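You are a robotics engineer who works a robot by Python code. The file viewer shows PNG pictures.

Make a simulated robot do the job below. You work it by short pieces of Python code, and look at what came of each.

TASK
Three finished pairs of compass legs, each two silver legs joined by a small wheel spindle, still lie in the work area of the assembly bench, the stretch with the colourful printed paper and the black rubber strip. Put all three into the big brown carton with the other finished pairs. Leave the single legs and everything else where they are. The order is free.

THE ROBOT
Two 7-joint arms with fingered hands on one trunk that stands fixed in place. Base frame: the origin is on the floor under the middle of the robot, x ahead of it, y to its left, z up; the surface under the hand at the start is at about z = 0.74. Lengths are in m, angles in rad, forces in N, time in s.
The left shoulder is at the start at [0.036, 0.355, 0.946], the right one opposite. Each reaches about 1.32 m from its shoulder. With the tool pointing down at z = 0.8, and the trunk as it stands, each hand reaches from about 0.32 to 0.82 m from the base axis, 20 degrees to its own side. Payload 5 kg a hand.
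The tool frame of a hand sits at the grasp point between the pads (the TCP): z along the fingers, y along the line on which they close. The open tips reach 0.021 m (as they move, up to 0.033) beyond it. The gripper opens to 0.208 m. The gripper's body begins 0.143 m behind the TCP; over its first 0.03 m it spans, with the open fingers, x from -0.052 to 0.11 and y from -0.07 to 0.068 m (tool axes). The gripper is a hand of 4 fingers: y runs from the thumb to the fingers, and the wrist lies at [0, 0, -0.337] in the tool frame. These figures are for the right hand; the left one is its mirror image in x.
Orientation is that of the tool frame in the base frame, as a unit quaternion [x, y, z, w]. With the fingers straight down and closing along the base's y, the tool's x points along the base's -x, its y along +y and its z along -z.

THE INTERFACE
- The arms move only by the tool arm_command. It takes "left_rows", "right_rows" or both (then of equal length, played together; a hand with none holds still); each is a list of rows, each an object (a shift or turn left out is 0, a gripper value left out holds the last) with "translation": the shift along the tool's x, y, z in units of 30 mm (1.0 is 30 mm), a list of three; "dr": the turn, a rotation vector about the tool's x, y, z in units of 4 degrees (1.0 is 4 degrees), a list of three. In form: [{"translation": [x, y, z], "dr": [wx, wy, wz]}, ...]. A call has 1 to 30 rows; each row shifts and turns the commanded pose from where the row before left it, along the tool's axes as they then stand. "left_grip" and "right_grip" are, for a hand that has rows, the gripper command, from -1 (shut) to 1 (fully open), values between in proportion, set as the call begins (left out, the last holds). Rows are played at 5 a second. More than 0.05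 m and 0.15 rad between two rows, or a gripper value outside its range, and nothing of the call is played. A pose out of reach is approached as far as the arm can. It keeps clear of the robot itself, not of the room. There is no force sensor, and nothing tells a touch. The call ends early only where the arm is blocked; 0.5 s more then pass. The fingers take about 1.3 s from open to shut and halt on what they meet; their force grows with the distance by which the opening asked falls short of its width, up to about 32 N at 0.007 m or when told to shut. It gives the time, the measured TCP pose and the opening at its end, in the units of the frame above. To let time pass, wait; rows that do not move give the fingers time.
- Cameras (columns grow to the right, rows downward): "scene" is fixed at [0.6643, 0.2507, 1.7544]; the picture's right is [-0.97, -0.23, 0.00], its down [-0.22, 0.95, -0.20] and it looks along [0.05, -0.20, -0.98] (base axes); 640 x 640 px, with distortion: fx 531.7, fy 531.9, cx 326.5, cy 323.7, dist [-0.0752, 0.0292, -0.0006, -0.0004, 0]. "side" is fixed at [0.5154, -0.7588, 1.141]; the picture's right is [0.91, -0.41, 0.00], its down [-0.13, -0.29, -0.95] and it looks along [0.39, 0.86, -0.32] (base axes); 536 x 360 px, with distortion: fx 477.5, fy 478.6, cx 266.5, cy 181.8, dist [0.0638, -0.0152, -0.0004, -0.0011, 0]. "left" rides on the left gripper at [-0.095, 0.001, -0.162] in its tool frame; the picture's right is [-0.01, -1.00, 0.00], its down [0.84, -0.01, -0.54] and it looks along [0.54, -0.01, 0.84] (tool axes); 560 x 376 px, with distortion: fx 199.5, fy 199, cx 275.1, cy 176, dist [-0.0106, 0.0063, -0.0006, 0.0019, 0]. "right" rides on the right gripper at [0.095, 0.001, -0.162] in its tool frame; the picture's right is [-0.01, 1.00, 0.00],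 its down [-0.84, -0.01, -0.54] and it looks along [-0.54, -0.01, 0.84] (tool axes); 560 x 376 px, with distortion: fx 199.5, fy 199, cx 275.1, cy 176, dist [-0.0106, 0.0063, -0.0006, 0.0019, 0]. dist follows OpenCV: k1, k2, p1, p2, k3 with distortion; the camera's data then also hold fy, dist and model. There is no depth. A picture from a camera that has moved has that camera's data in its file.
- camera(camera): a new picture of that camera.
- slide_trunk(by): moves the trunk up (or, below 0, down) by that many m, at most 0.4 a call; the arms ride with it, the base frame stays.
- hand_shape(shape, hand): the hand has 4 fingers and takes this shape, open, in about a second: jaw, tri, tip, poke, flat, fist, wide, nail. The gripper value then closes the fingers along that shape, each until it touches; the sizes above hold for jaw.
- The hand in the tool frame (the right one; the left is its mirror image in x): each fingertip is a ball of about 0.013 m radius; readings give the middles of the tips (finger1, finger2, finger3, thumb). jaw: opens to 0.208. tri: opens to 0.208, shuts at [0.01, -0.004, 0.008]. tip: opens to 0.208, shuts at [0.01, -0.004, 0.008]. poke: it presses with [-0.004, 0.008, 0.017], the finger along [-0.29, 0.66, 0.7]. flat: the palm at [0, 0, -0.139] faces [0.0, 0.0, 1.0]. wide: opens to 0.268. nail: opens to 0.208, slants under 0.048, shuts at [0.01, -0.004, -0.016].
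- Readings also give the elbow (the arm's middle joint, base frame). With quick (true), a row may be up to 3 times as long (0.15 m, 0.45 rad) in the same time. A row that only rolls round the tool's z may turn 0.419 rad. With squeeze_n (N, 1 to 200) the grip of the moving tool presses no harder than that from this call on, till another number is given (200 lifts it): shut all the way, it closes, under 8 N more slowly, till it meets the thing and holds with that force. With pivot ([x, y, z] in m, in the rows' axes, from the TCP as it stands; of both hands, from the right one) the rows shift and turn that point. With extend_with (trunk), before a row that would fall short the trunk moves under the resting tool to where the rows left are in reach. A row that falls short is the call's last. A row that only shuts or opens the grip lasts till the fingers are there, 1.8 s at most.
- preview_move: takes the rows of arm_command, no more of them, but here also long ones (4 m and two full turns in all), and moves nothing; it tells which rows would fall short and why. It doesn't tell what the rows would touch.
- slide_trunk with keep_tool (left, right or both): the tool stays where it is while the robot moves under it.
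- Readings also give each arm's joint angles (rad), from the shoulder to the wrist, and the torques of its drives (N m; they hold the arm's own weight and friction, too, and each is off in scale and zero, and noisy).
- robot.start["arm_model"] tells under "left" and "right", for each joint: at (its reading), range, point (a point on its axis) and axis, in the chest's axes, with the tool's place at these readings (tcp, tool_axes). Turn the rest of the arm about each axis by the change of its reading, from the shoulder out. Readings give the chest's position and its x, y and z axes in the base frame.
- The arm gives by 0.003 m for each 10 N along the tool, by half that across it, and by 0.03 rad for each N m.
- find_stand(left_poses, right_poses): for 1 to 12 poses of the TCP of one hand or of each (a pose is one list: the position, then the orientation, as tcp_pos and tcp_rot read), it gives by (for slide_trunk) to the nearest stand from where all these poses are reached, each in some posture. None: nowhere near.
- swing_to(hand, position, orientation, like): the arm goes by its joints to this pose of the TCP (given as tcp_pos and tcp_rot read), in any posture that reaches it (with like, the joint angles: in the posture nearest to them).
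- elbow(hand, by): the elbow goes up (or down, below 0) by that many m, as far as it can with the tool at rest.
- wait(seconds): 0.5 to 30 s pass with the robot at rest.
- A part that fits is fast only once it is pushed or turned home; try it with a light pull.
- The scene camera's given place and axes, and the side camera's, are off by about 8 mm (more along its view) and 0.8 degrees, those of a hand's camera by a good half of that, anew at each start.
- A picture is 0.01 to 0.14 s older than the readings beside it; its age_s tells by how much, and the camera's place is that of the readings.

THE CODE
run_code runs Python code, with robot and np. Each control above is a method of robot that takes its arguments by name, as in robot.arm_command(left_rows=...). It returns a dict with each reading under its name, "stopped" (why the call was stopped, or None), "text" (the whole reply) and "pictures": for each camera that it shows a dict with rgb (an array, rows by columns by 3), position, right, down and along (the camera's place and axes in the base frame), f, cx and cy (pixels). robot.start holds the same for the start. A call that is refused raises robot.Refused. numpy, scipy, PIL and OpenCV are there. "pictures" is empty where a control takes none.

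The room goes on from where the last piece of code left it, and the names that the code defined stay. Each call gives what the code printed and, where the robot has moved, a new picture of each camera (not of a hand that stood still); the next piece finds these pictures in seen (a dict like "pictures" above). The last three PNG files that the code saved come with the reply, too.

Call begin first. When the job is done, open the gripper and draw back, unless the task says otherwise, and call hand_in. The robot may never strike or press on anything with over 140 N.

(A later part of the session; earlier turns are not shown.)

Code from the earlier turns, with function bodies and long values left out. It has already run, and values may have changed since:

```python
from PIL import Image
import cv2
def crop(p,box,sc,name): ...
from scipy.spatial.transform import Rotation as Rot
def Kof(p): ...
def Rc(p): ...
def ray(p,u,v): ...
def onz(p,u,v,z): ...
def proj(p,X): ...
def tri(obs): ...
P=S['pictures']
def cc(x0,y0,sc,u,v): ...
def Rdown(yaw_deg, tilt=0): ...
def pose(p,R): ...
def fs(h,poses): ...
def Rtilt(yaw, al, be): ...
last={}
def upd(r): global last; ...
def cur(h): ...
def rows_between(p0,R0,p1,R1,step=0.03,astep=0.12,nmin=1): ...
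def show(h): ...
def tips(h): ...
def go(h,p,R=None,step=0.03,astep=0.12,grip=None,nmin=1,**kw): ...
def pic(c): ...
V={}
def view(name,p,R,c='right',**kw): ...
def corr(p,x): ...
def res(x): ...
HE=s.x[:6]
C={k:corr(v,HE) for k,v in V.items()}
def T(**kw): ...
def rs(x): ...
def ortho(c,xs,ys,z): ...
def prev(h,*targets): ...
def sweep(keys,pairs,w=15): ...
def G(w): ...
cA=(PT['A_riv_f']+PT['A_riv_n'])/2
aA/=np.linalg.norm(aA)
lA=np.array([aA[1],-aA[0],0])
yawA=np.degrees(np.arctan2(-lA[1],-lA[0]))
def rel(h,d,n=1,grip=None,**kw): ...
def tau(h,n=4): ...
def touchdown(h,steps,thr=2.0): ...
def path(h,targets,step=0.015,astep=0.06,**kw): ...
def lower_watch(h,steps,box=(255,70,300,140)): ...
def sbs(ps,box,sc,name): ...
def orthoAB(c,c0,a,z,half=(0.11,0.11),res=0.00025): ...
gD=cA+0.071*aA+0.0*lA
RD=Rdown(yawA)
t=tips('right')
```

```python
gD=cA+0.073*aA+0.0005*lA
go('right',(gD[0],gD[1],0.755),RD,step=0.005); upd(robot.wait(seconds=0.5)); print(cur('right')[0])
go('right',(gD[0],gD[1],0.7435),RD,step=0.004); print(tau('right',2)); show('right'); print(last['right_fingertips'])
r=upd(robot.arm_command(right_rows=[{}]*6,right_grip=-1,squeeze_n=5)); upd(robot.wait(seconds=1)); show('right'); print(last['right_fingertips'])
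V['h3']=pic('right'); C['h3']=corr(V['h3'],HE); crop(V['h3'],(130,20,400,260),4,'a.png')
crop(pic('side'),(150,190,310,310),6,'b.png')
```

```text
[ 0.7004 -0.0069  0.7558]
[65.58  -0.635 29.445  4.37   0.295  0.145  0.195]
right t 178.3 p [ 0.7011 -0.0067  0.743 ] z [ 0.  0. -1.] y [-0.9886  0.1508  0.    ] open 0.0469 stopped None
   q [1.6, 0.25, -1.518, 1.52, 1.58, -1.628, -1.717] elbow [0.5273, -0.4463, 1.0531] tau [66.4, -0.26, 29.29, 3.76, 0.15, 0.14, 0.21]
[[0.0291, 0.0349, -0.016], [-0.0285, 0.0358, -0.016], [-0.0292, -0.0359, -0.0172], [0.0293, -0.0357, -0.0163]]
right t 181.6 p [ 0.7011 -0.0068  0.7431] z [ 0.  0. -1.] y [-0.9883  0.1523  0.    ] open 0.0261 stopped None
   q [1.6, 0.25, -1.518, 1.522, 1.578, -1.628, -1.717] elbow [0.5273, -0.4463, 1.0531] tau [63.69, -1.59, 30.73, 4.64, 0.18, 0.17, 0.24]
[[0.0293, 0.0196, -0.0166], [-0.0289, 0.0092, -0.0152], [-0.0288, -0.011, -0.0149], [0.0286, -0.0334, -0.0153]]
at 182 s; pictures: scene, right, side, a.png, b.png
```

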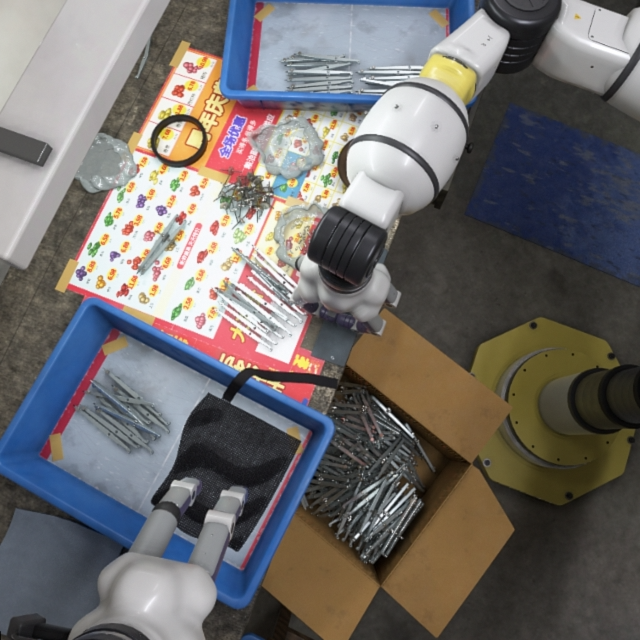

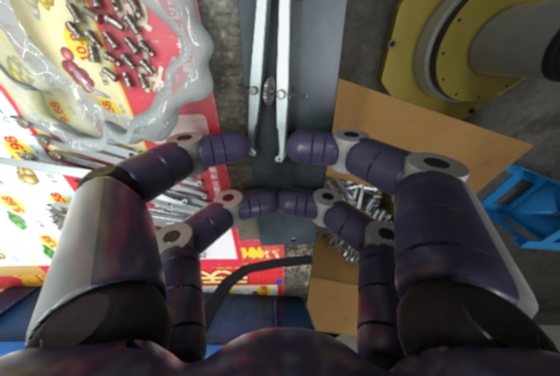

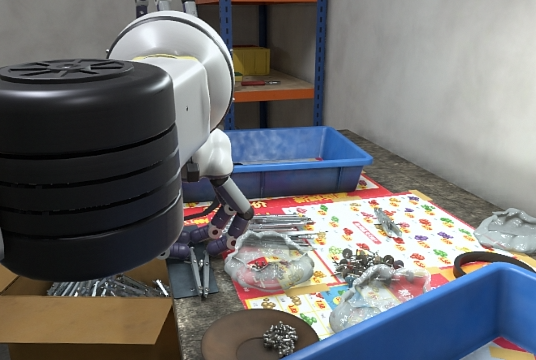

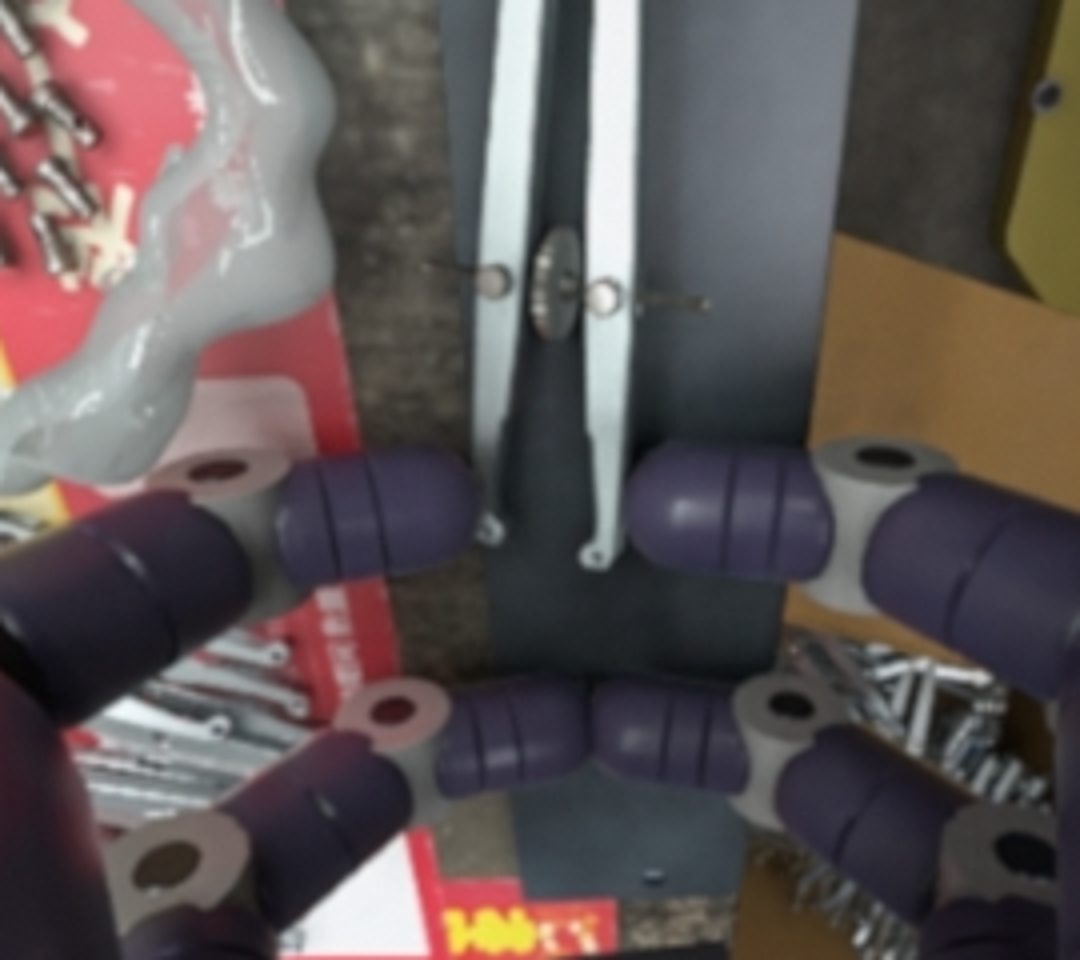

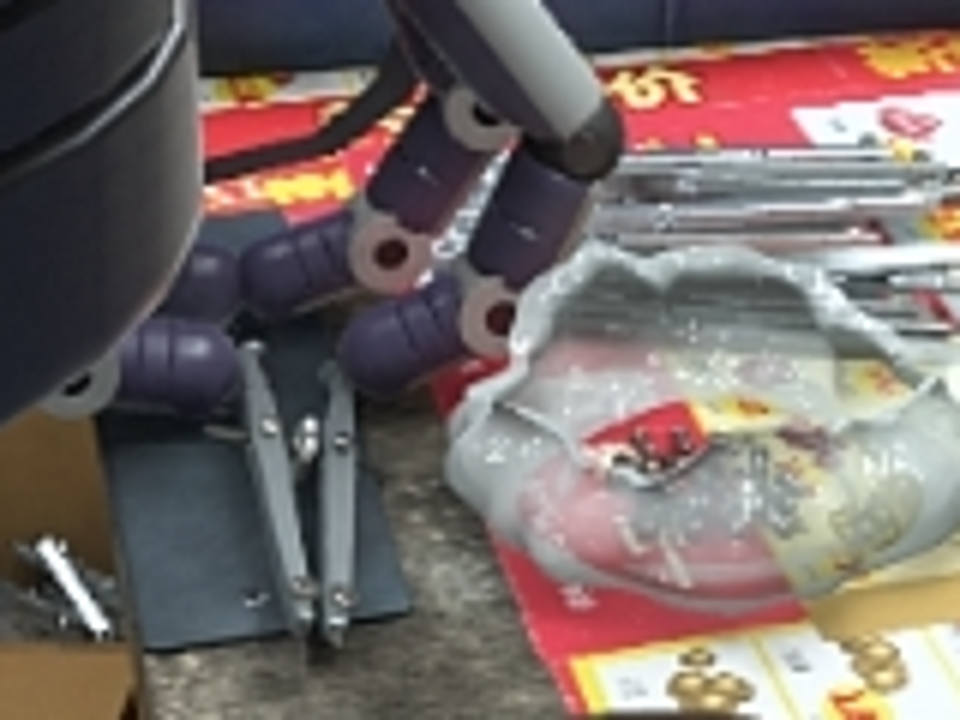

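```python
rel('right',(0,0,0.002),1)
rel('right',0.03*aA-0.002*lA,8); print(last['right_fingertips'])
V['h4']=pic('right'); crop(V['h4'],(130,20,400,260),3,'c.png')
f=np.array(last['right_fingertips'])
if f[0,1]-f[3,1]>0.045:
    rel('right',0.056*aA-0.003*lA,12); print(last['right_fingertips'])
upd(robot.wait(seconds=0.5)); show('right')
V['h5']=pic('right'); C['h5']=corr(V['h5'],HE); crop(V['h5'],(130,0,400,260),4,'a.png')
crop(pic('side'),(150,190,310,310),6,'b.png')
```

```text
[[0.0289, 0.0184, -0.0182], [-0.0289, 0.0092, -0.0152], [-0.0288, -0.011, -0.0149], [0.0286, -0.0334, -0.0153]]
[[0.0289, 0.0184, -0.0182], [-0.0289, 0.0092, -0.0152], [-0.0288, -0.011, -0.0149], [0.0292, -0.035, -0.015]]
right t 187.2 p [0.7075 0.0778 0.7452] z [ 0.  0. -1.] y [-0.9886  0.1508  0.    ] open 0.0258 stopped None
   q [1.599, 0.082, -1.517, 1.356, 1.569, -1.628, -1.716] elbow [0.536, -0.3586, 1.0523] tau [65.21, -1.35, 31.58, 4.09, 0.47, 0.21, 0.43]
at 187 s; pictures: scene, right, side, c.png, a.png, b.png
```

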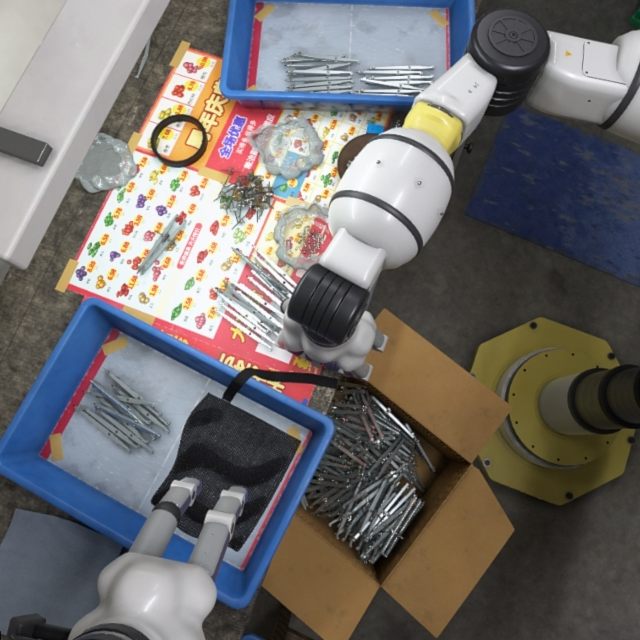

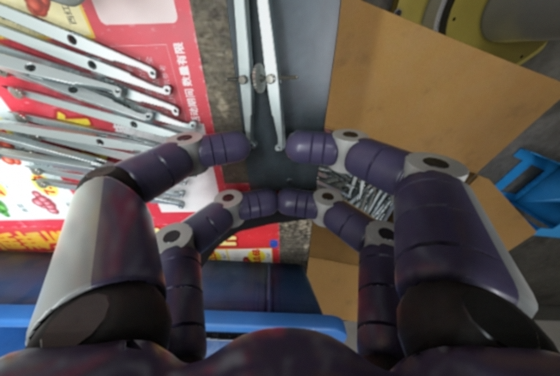

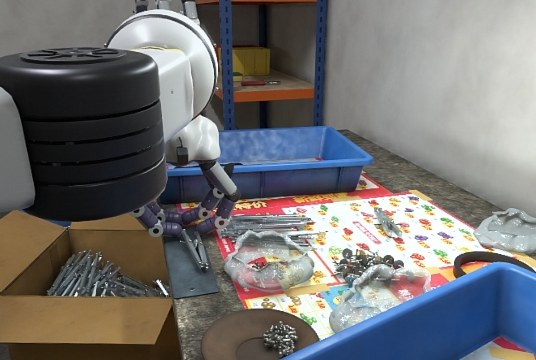

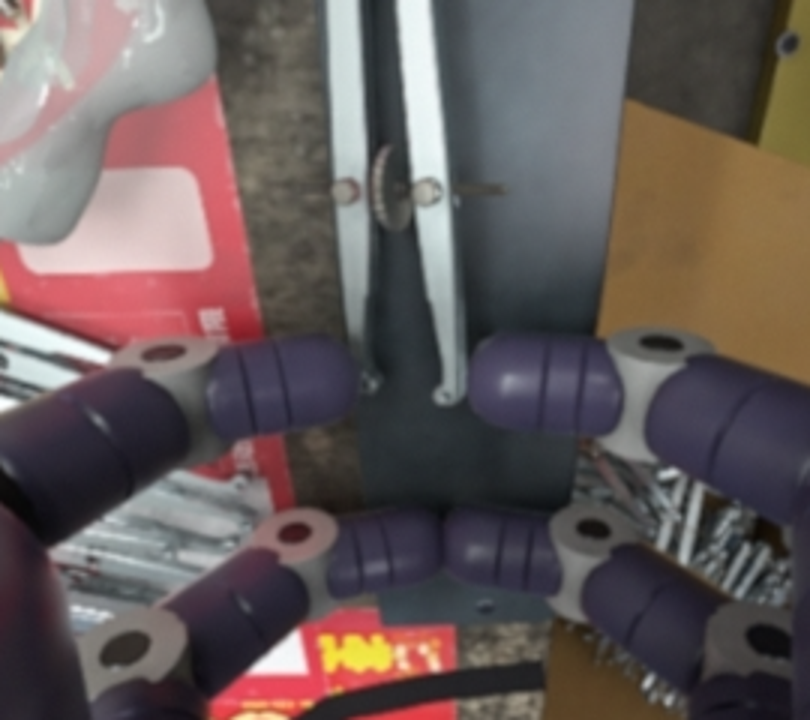

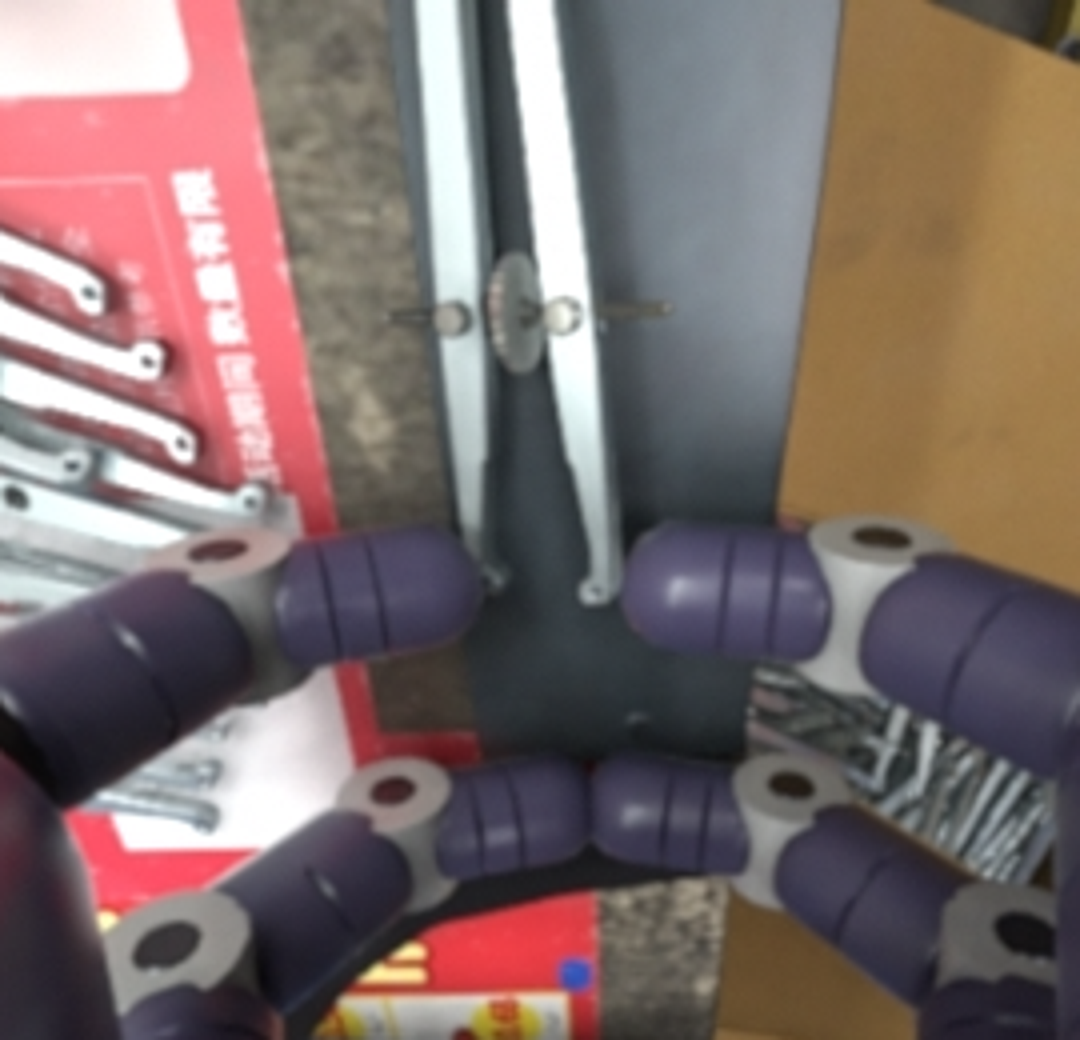

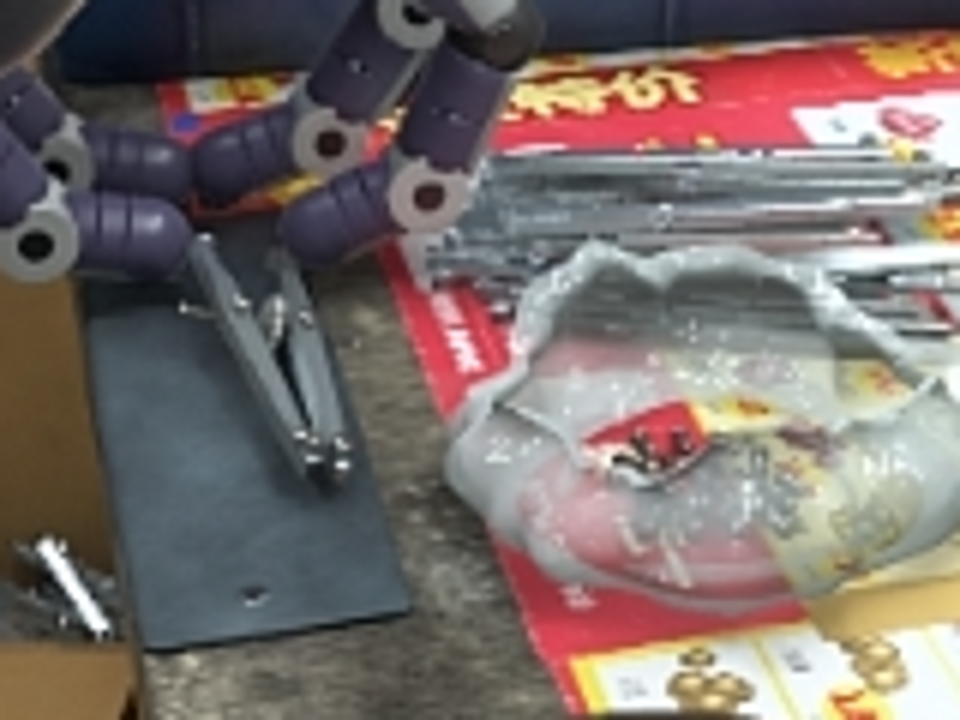

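```python
rel('right',(0,0,-0.0015),1)
r=upd(robot.arm_command(right_rows=[{}]*6,right_grip=G(0.046)))
rel('right',(0,0,0.04),5)
view('i1',cA*[1,1,0]+0.085*aA+[0,0,0.79],RD,step=0.015)
view('i2',cA*[1,1,0]+0.03*aA+[0,0,0.81],RD,step=0.015)
for k in ('i1','i2'): C[k]=corr(V[k],HE)
c0=cA+0.085*aA
Image.fromarray(orthoAB(C['i1'],c0,aA,0.754)).save('a.png')
Image.fromarray(orthoAB(C['i2'],c0,aA,0.754)).save('b.png')
crop(pic('side'),(150,190,310,310),6,'c.png')
```

```text
right t 194.3 p [0.7032 0.0046 0.7902] z [ 0.0013 -0.0015 -1.    ] y [-0.9898  0.1424 -0.0015] open 0.0463 stopped None
   q [1.616, 0.222, -1.466, 1.489, 1.592, -1.684, -1.728] elbow [0.5292, -0.4314, 1.0733] tau [65.75, -0.47, 29.3, 5.17, 0.03, 0.22, 0.36]
right t 196.1 p [ 0.6941 -0.0499  0.8106] z [ 0.  0. -1.] y [-0.9898  0.1424  0.    ] open 0.0463 stopped None
   q [1.625, 0.325, -1.436, 1.585, 1.609, -1.717, -1.733] elbow [0.52, -0.485, 1.0792] tau [63.17, -0.96, 31.5, 3.86, 0.34, 0.07, 0.27]
at 196 s; pictures: scene, right, side, a.png, b.png, c.png
```

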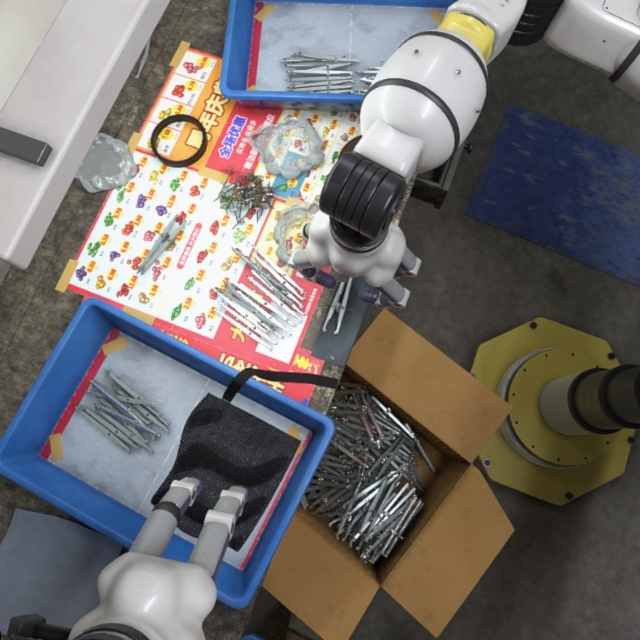

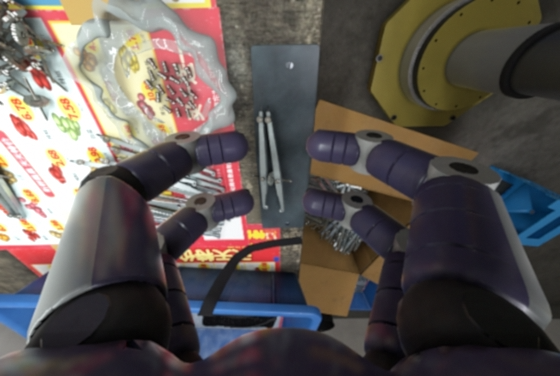

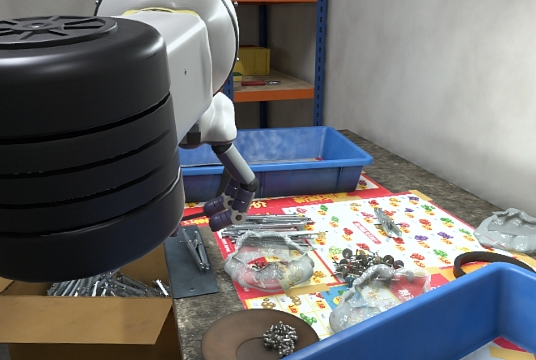

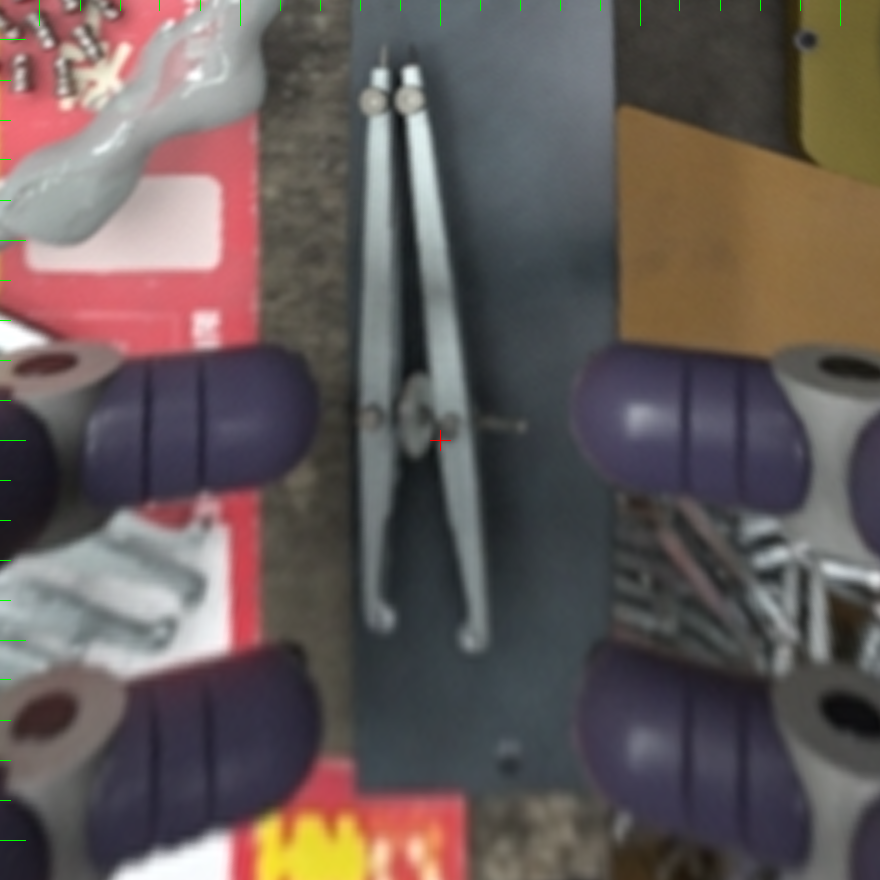

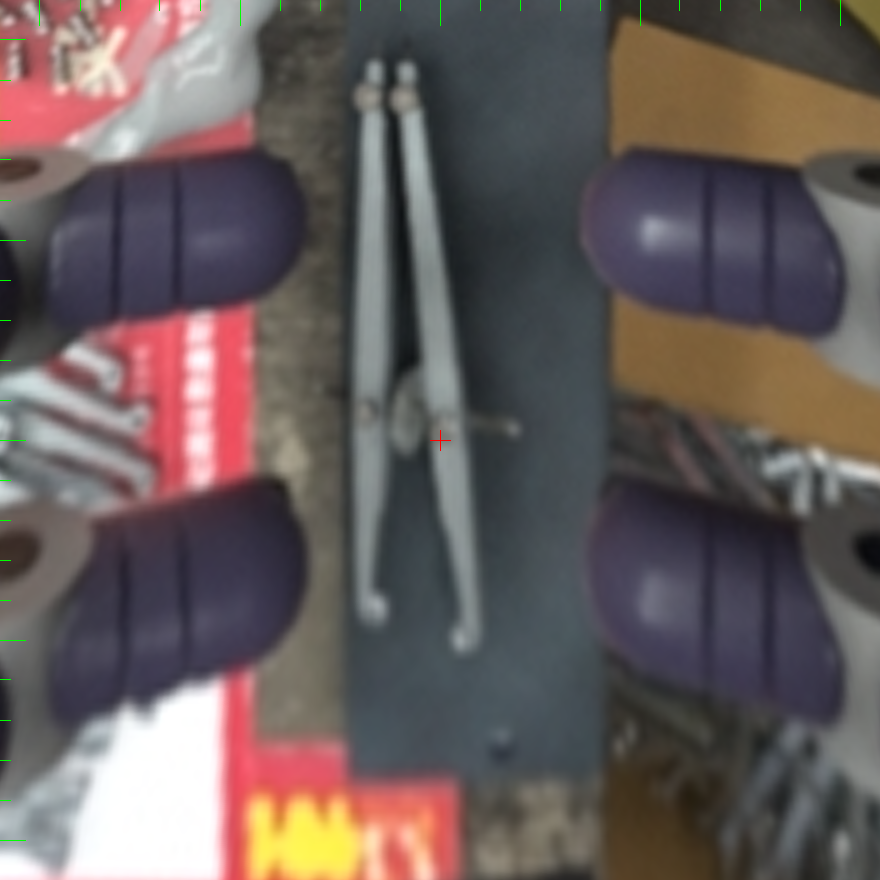

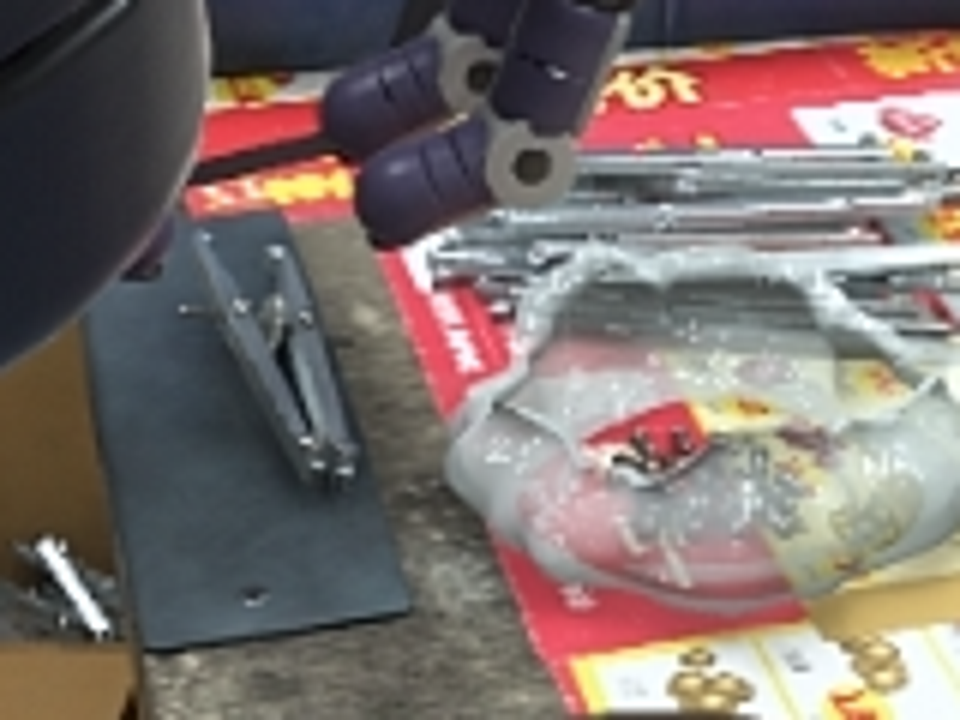

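```python
sA=c0-0.005*aA+0.0035*lA
a2=Rot.from_euler('z',2,degrees=True).apply(aA); l2=np.array([a2[1],-a2[0],0]); R2=Rdown(yawA+2)
gL=sA+(0.020+0.029)*a2
go('right',(gL[0],gL[1],0.80),R2,grip=-1,squeeze_n=5); upd(robot.wait(seconds=1.5))
go('right',(gL[0],gL[1],0.77),R2,step=0.01); upd(robot.wait(seconds=0.5)); print(last['right_fingertips'])
go('right',(gL[0],gL[1],0.763),R2,step=0.004); upd(robot.wait(seconds=0.5)); print(cur('right')[0])
rel('right',(0,0,0.7555-cur('right')[0][2]),8); print(tau('right',2),cur('right')[0])
V['j1']=pic('right'); crop(V['j1'],(175,20,375,240),4,'a.png')
rel('right',(0,0,0.006),8); rel('right',(0,0,0.03),4)
r=upd(robot.arm_command(right_rows=[{}]*5,right_grip=G(0.046)))
view('j2',(sA+0.0*a2)*[1,1,0]+[0,0,0.785],R2,step=0.015); C['j2']=corr(V['j2'],HE)
Image.fromarray(orthoAB(C['j2'],sA,a2,0.754)).save('b.png')
crop(pic('side'),(150,190,310,310),6,'c.png')
```

```text
[[0.0284, 0.0114, -0.0152], [-0.0293, 0.0103, -0.0154], [-0.0294, -0.011, -0.0142], [0.0287, -0.0111, -0.0159]]
[0.7089 0.0466 0.7611]
[65.735 -1.17  28.725  5.925  0.35   0.05   0.27 ] [0.7089 0.0477 0.7558]
right t 211.5 p [ 0.704  -0.0025  0.784 ] z [-0.0042  0.0017 -1.    ] y [-0.9933  0.1158  0.0043] open 0.0471 stopped None
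   q [1.574, 0.227, -1.419, 1.491, 1.553, -1.717, -1.766] elbow [0.5289, -0.4319, 1.0557] tau [66.49, -1.17, 29.49, 5.12, 0.4, 0.18, 0.3]
at 211 s; pictures: scene, right, side, a.png, b.png, c.png
```

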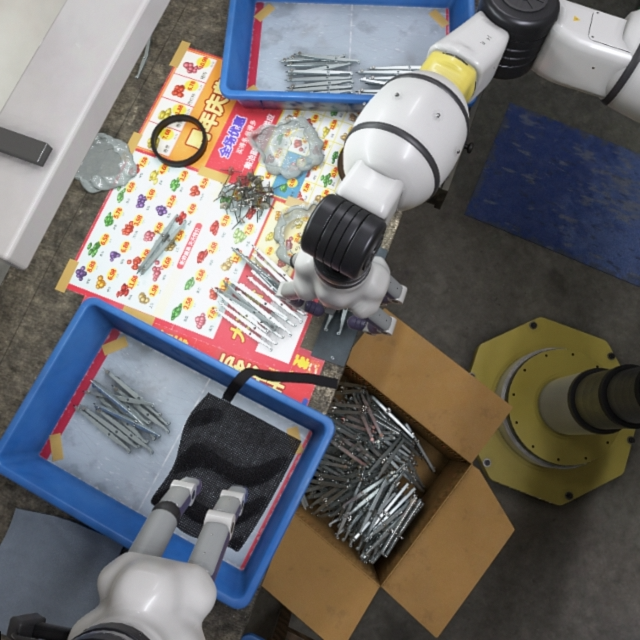

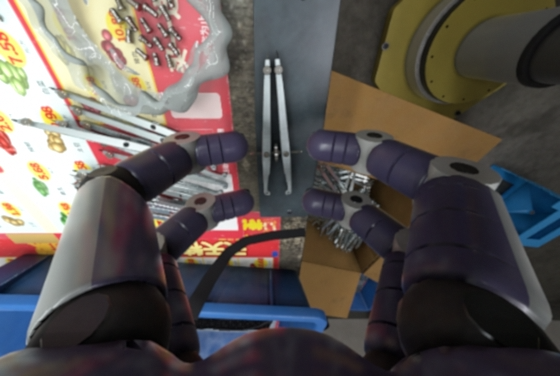

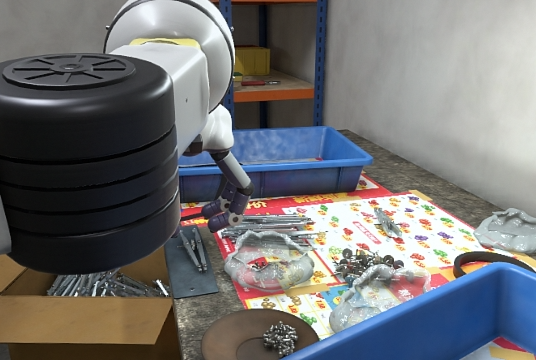

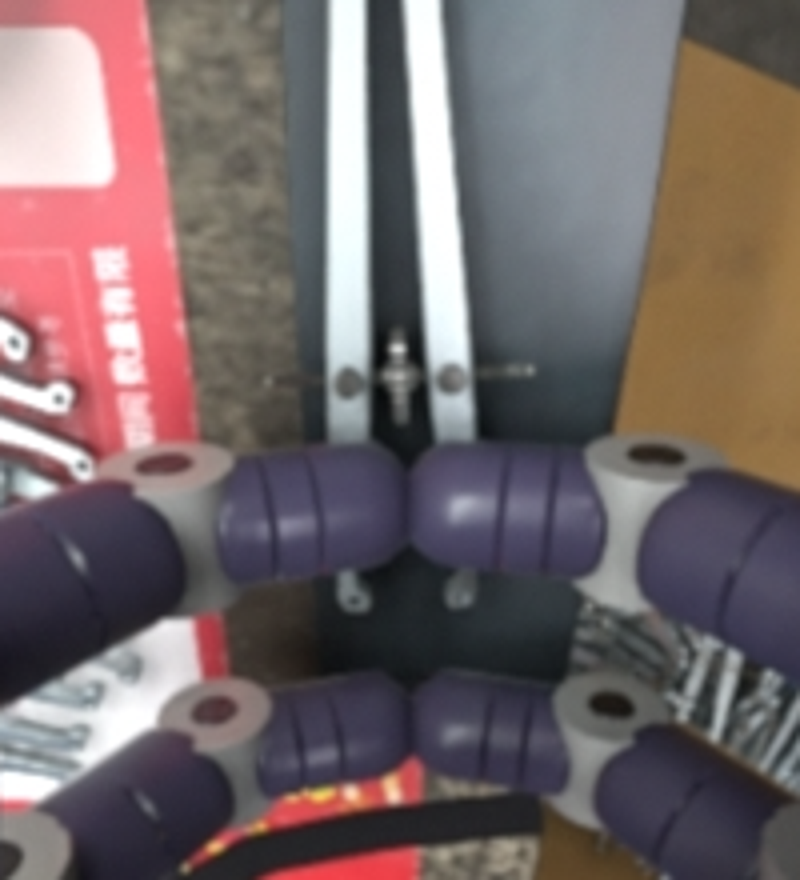

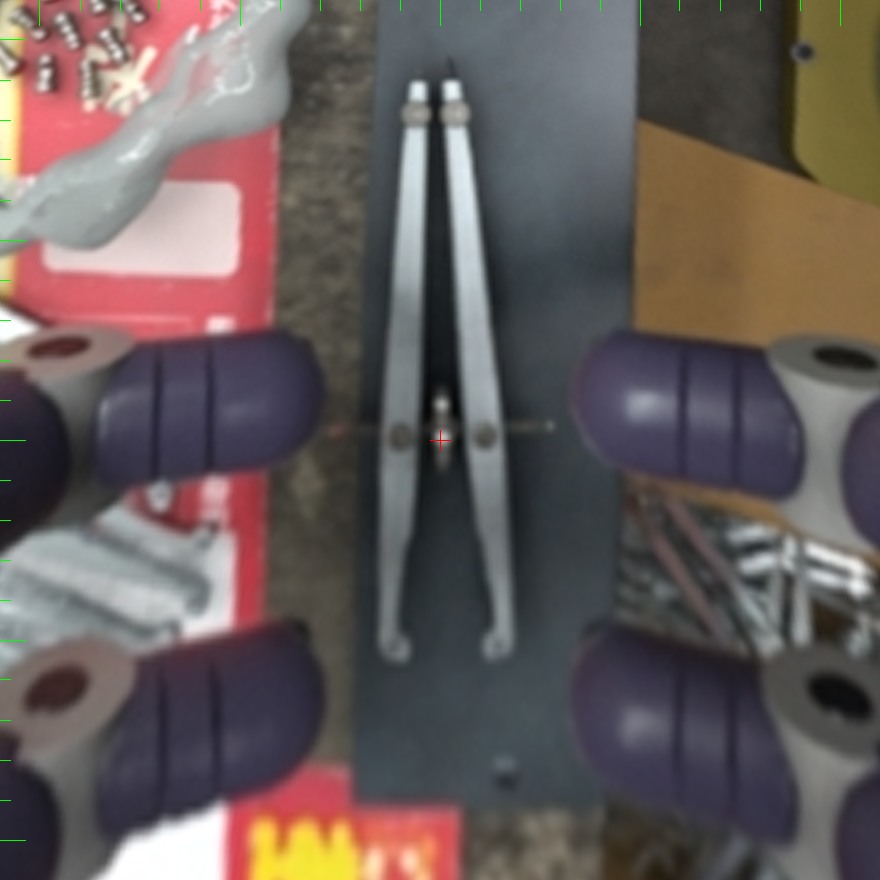

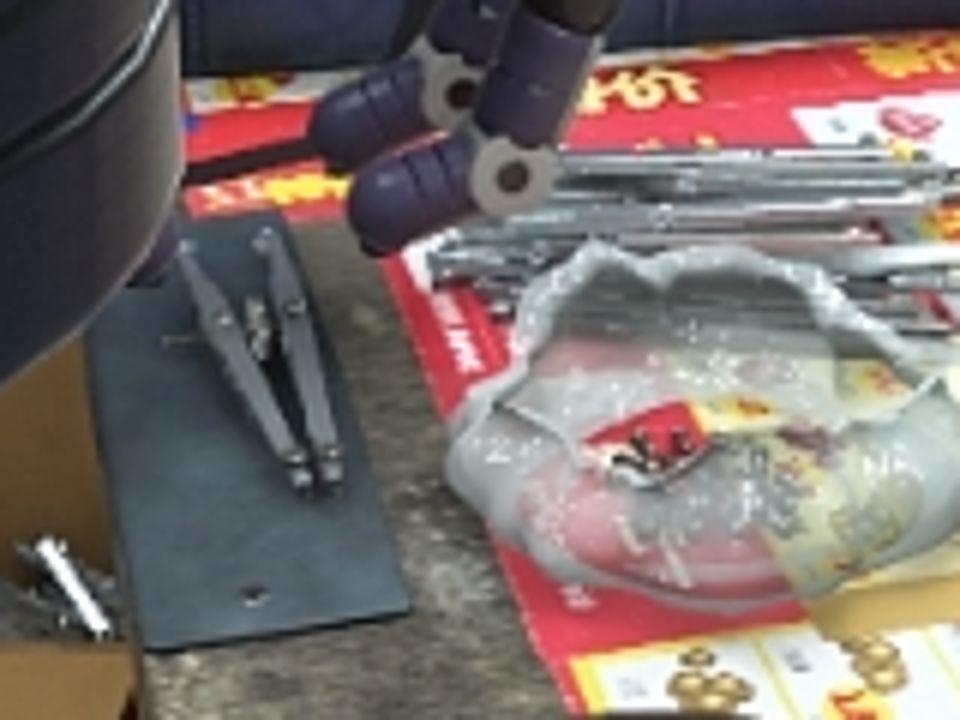

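```python
a3=Rot.from_euler('z',1.2,degrees=True).apply(a2); l3=np.array([a3[1],-a3[0],0]); R3=Rdown(yawA+3.2)
gE=sA-0.003*a3-0.0005*l3
r=upd(robot.arm_command(right_rows=[{}]*3,right_grip=G(0.042)))
go('right',(gE[0],gE[1],0.765),R3,step=0.01); upd(robot.wait(seconds=0.5)); print(cur('right')[0])
go('right',(gE[0],gE[1],0.750),R3,step=0.005); upd(robot.wait(seconds=0.5)); print(cur('right')[0],gE)
rel('right',(0,0,0.7425-cur('right')[0][2]),3); print(tau('right',3),cur('right')[0])
rel('right',(0,0,0.7413-cur('right')[0][2]),1); print(tau('right',3),cur('right')[0]); show('right')
V['k1']=pic('right'); crop(V['k1'],(150,40,400,260),4,'c.png')
r=upd(robot.arm_command(right_rows=[{}]*6,right_grip=-1,squeeze_n=5)); upd(robot.wait(seconds=1)); print(last['right_opening'],last['right_fingertips'])
rel('right',(0,0,0.016),4); upd(robot.wait(seconds=2)); print(last['right_opening'],last['right_fingertips'])
V['k2']=pic('right'); crop(V['k2'],(175,40,375,240),5,'a.png')
crop(pic('side'),(150,190,310,310),6,'b.png')
```

```text
[ 0.705  -0.0048  0.7647]
[ 0.7048 -0.0031  0.7516] [ 0.7041 -0.0045  0.7549]
[66.24   -2.0633 29.6733  6.4233  0.2333  0.1367  0.1833] [ 0.7036 -0.0028  0.7415]
[66.3833 -0.51   30.2967  5.9533  0.4733  0.1633  0.3533] [ 0.7036 -0.0028  0.7415]
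right t 219.4 p [ 0.7036 -0.0028  0.7415] z [ 0.0015  0.0014 -1.    ] y [-0.9963  0.0862 -0.0014] open 0.0416 stopped None
   q [1.527, 0.237, -1.442, 1.511, 1.504, -1.679, -1.791] elbow [0.5273, -0.4359, 1.0298] tau [67.3, -0.34, 30.03, 6.56, 0.39, 0.24, 0.4]
0.0245 [[0.0291, 0.02, -0.0153], [-0.0294, 0.0249, -0.0173], [-0.0287, -0.0266, -0.0169], [0.0291, -0.0226, -0.0174]]
0.0239 [[0.0291, 0.02, -0.0153], [-0.029, 0.025, -0.017], [-0.0287, -0.0266, -0.0169], [0.029, -0.0242, -0.016]]
at 226 s; pictures: scene, right, side, c.png, a.png, b.png
```

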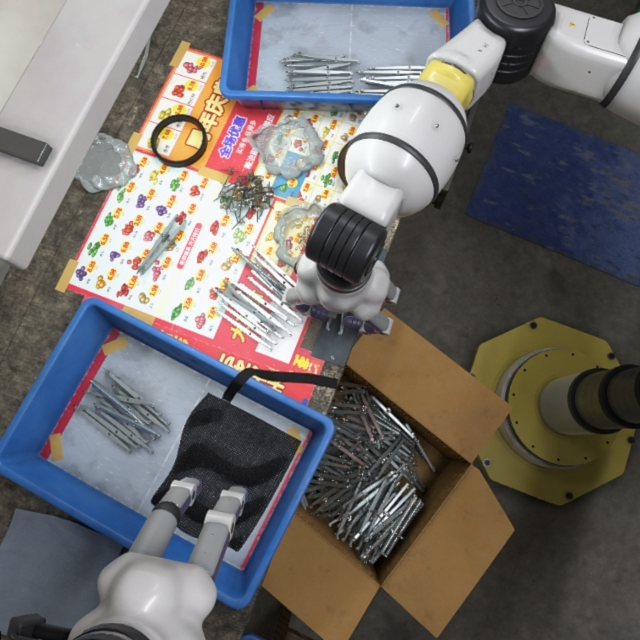

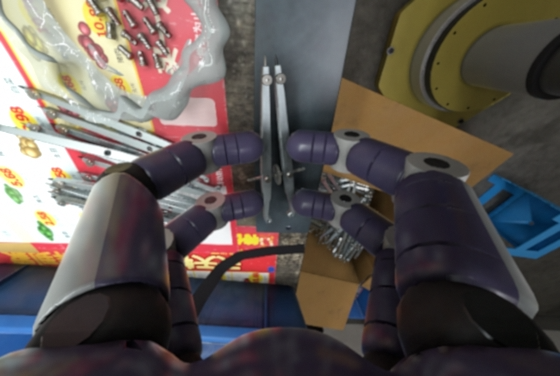

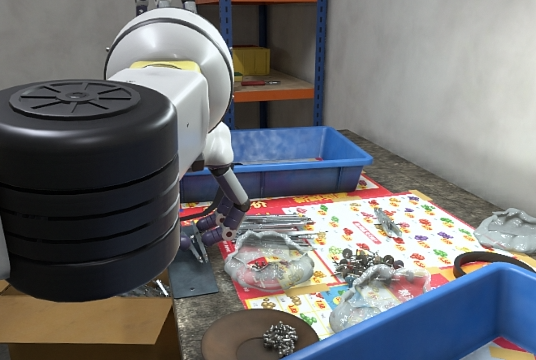

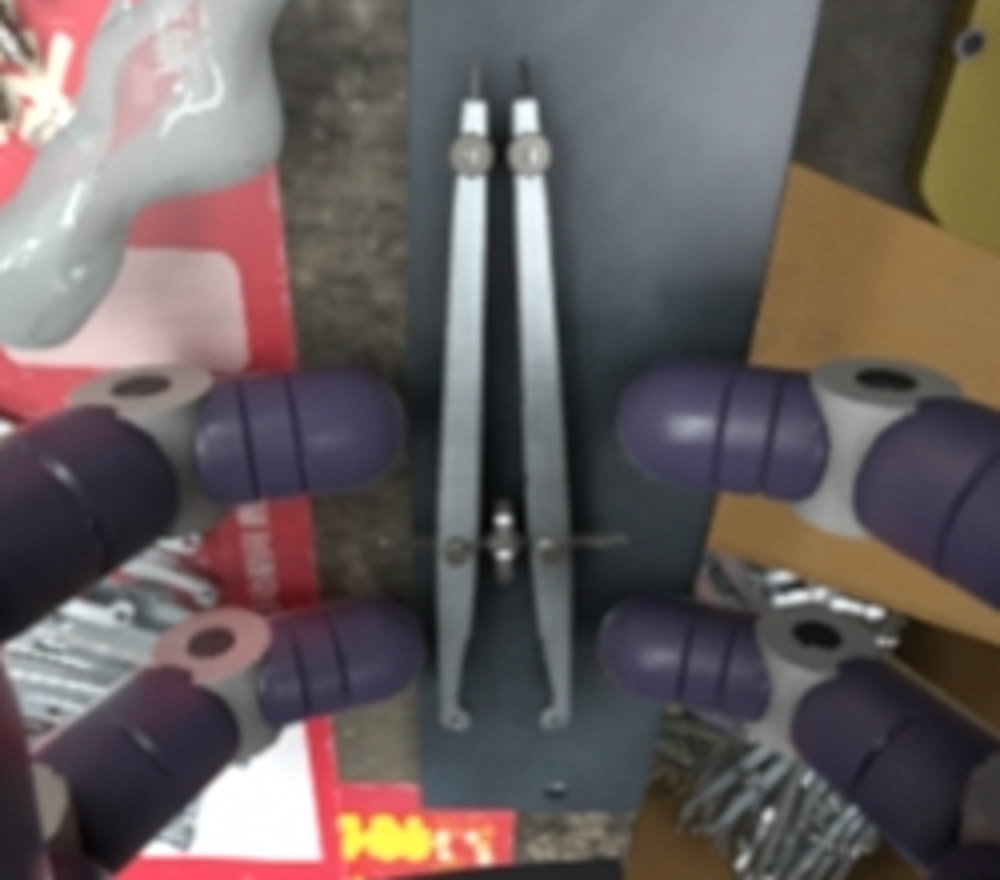

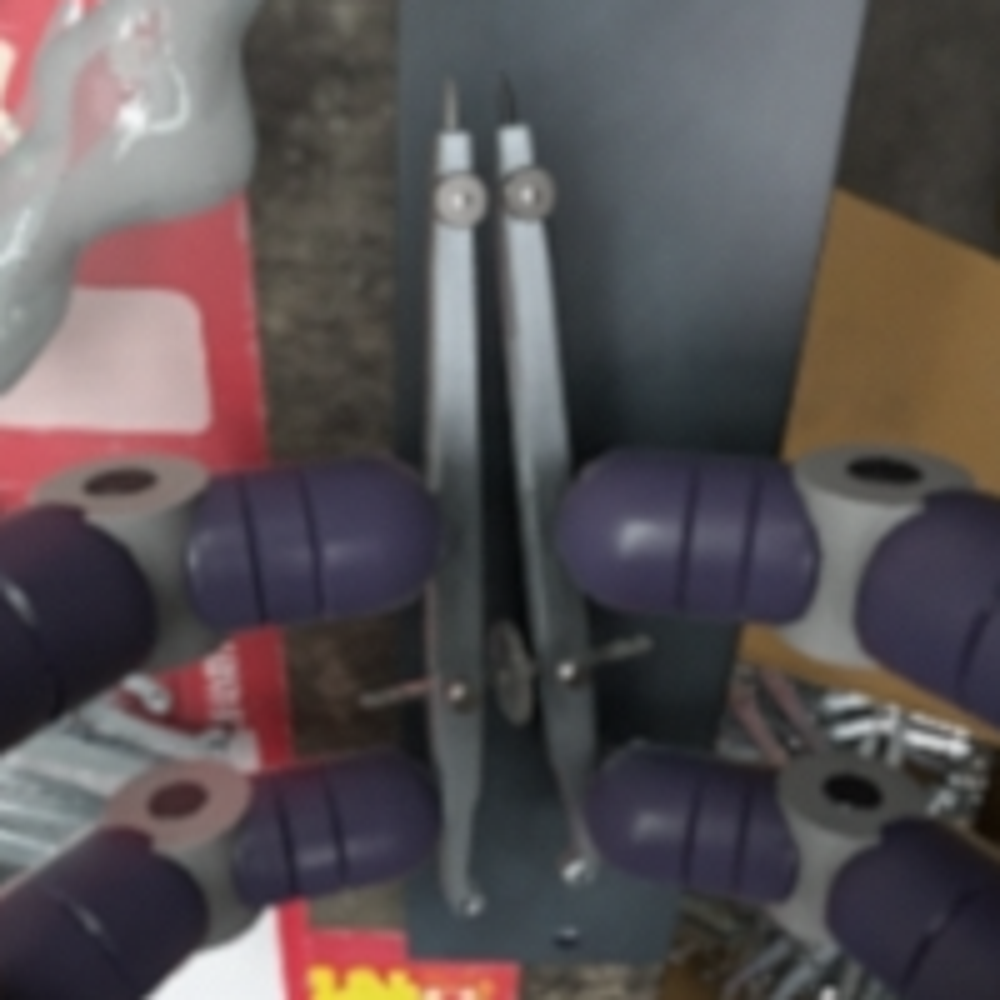

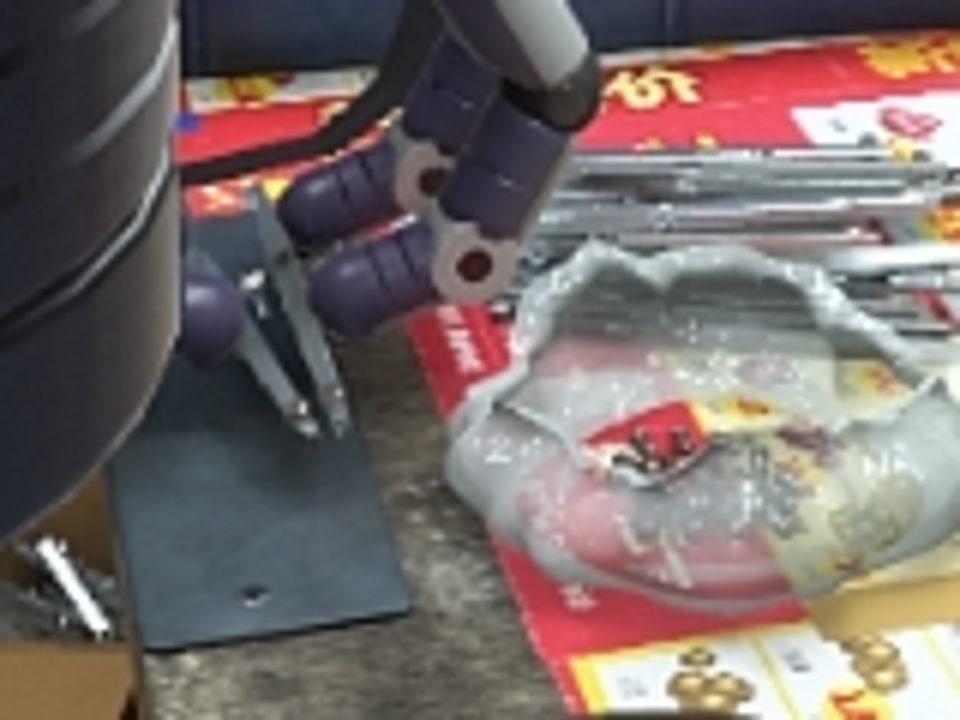

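```python
def heldcheck(ref,box=(245,50,310,225)):
    a=ref['rgb'][box[1]:box[3],box[0]:box[2]]; b=pic('right')['rgb'][box[1]:box[3],box[0]:box[2]]
    return np.hstack([a,b])
p,R=cur('right')
def row(d): return {'translation':[float(v) for v in R.inv().apply(np.array(d,float))/0.03]}
rows=[row((0,0,0.012)),row((0,0,-0.012))]*2+[row(-0.01*l3),row(0.01*l3)]*2+[row(0.01*a3),row(-0.01*a3)]
r=upd(robot.arm_command(right_rows=rows)); upd(robot.wait(seconds=4)); print(last['right_opening'],last['right_fingertips'])
Image.fromarray(heldcheck(V['k2'])).resize((130*6,175*6),Image.BICUBIC).save('a.png')
```

```text
0.0239 [[0.0291, 0.02, -0.0153], [-0.029, 0.025, -0.017], [-0.0292, -0.0267, -0.0155], [0.029, -0.0242, -0.016]]
at 232 s; pictures: scene, side, a.png
```

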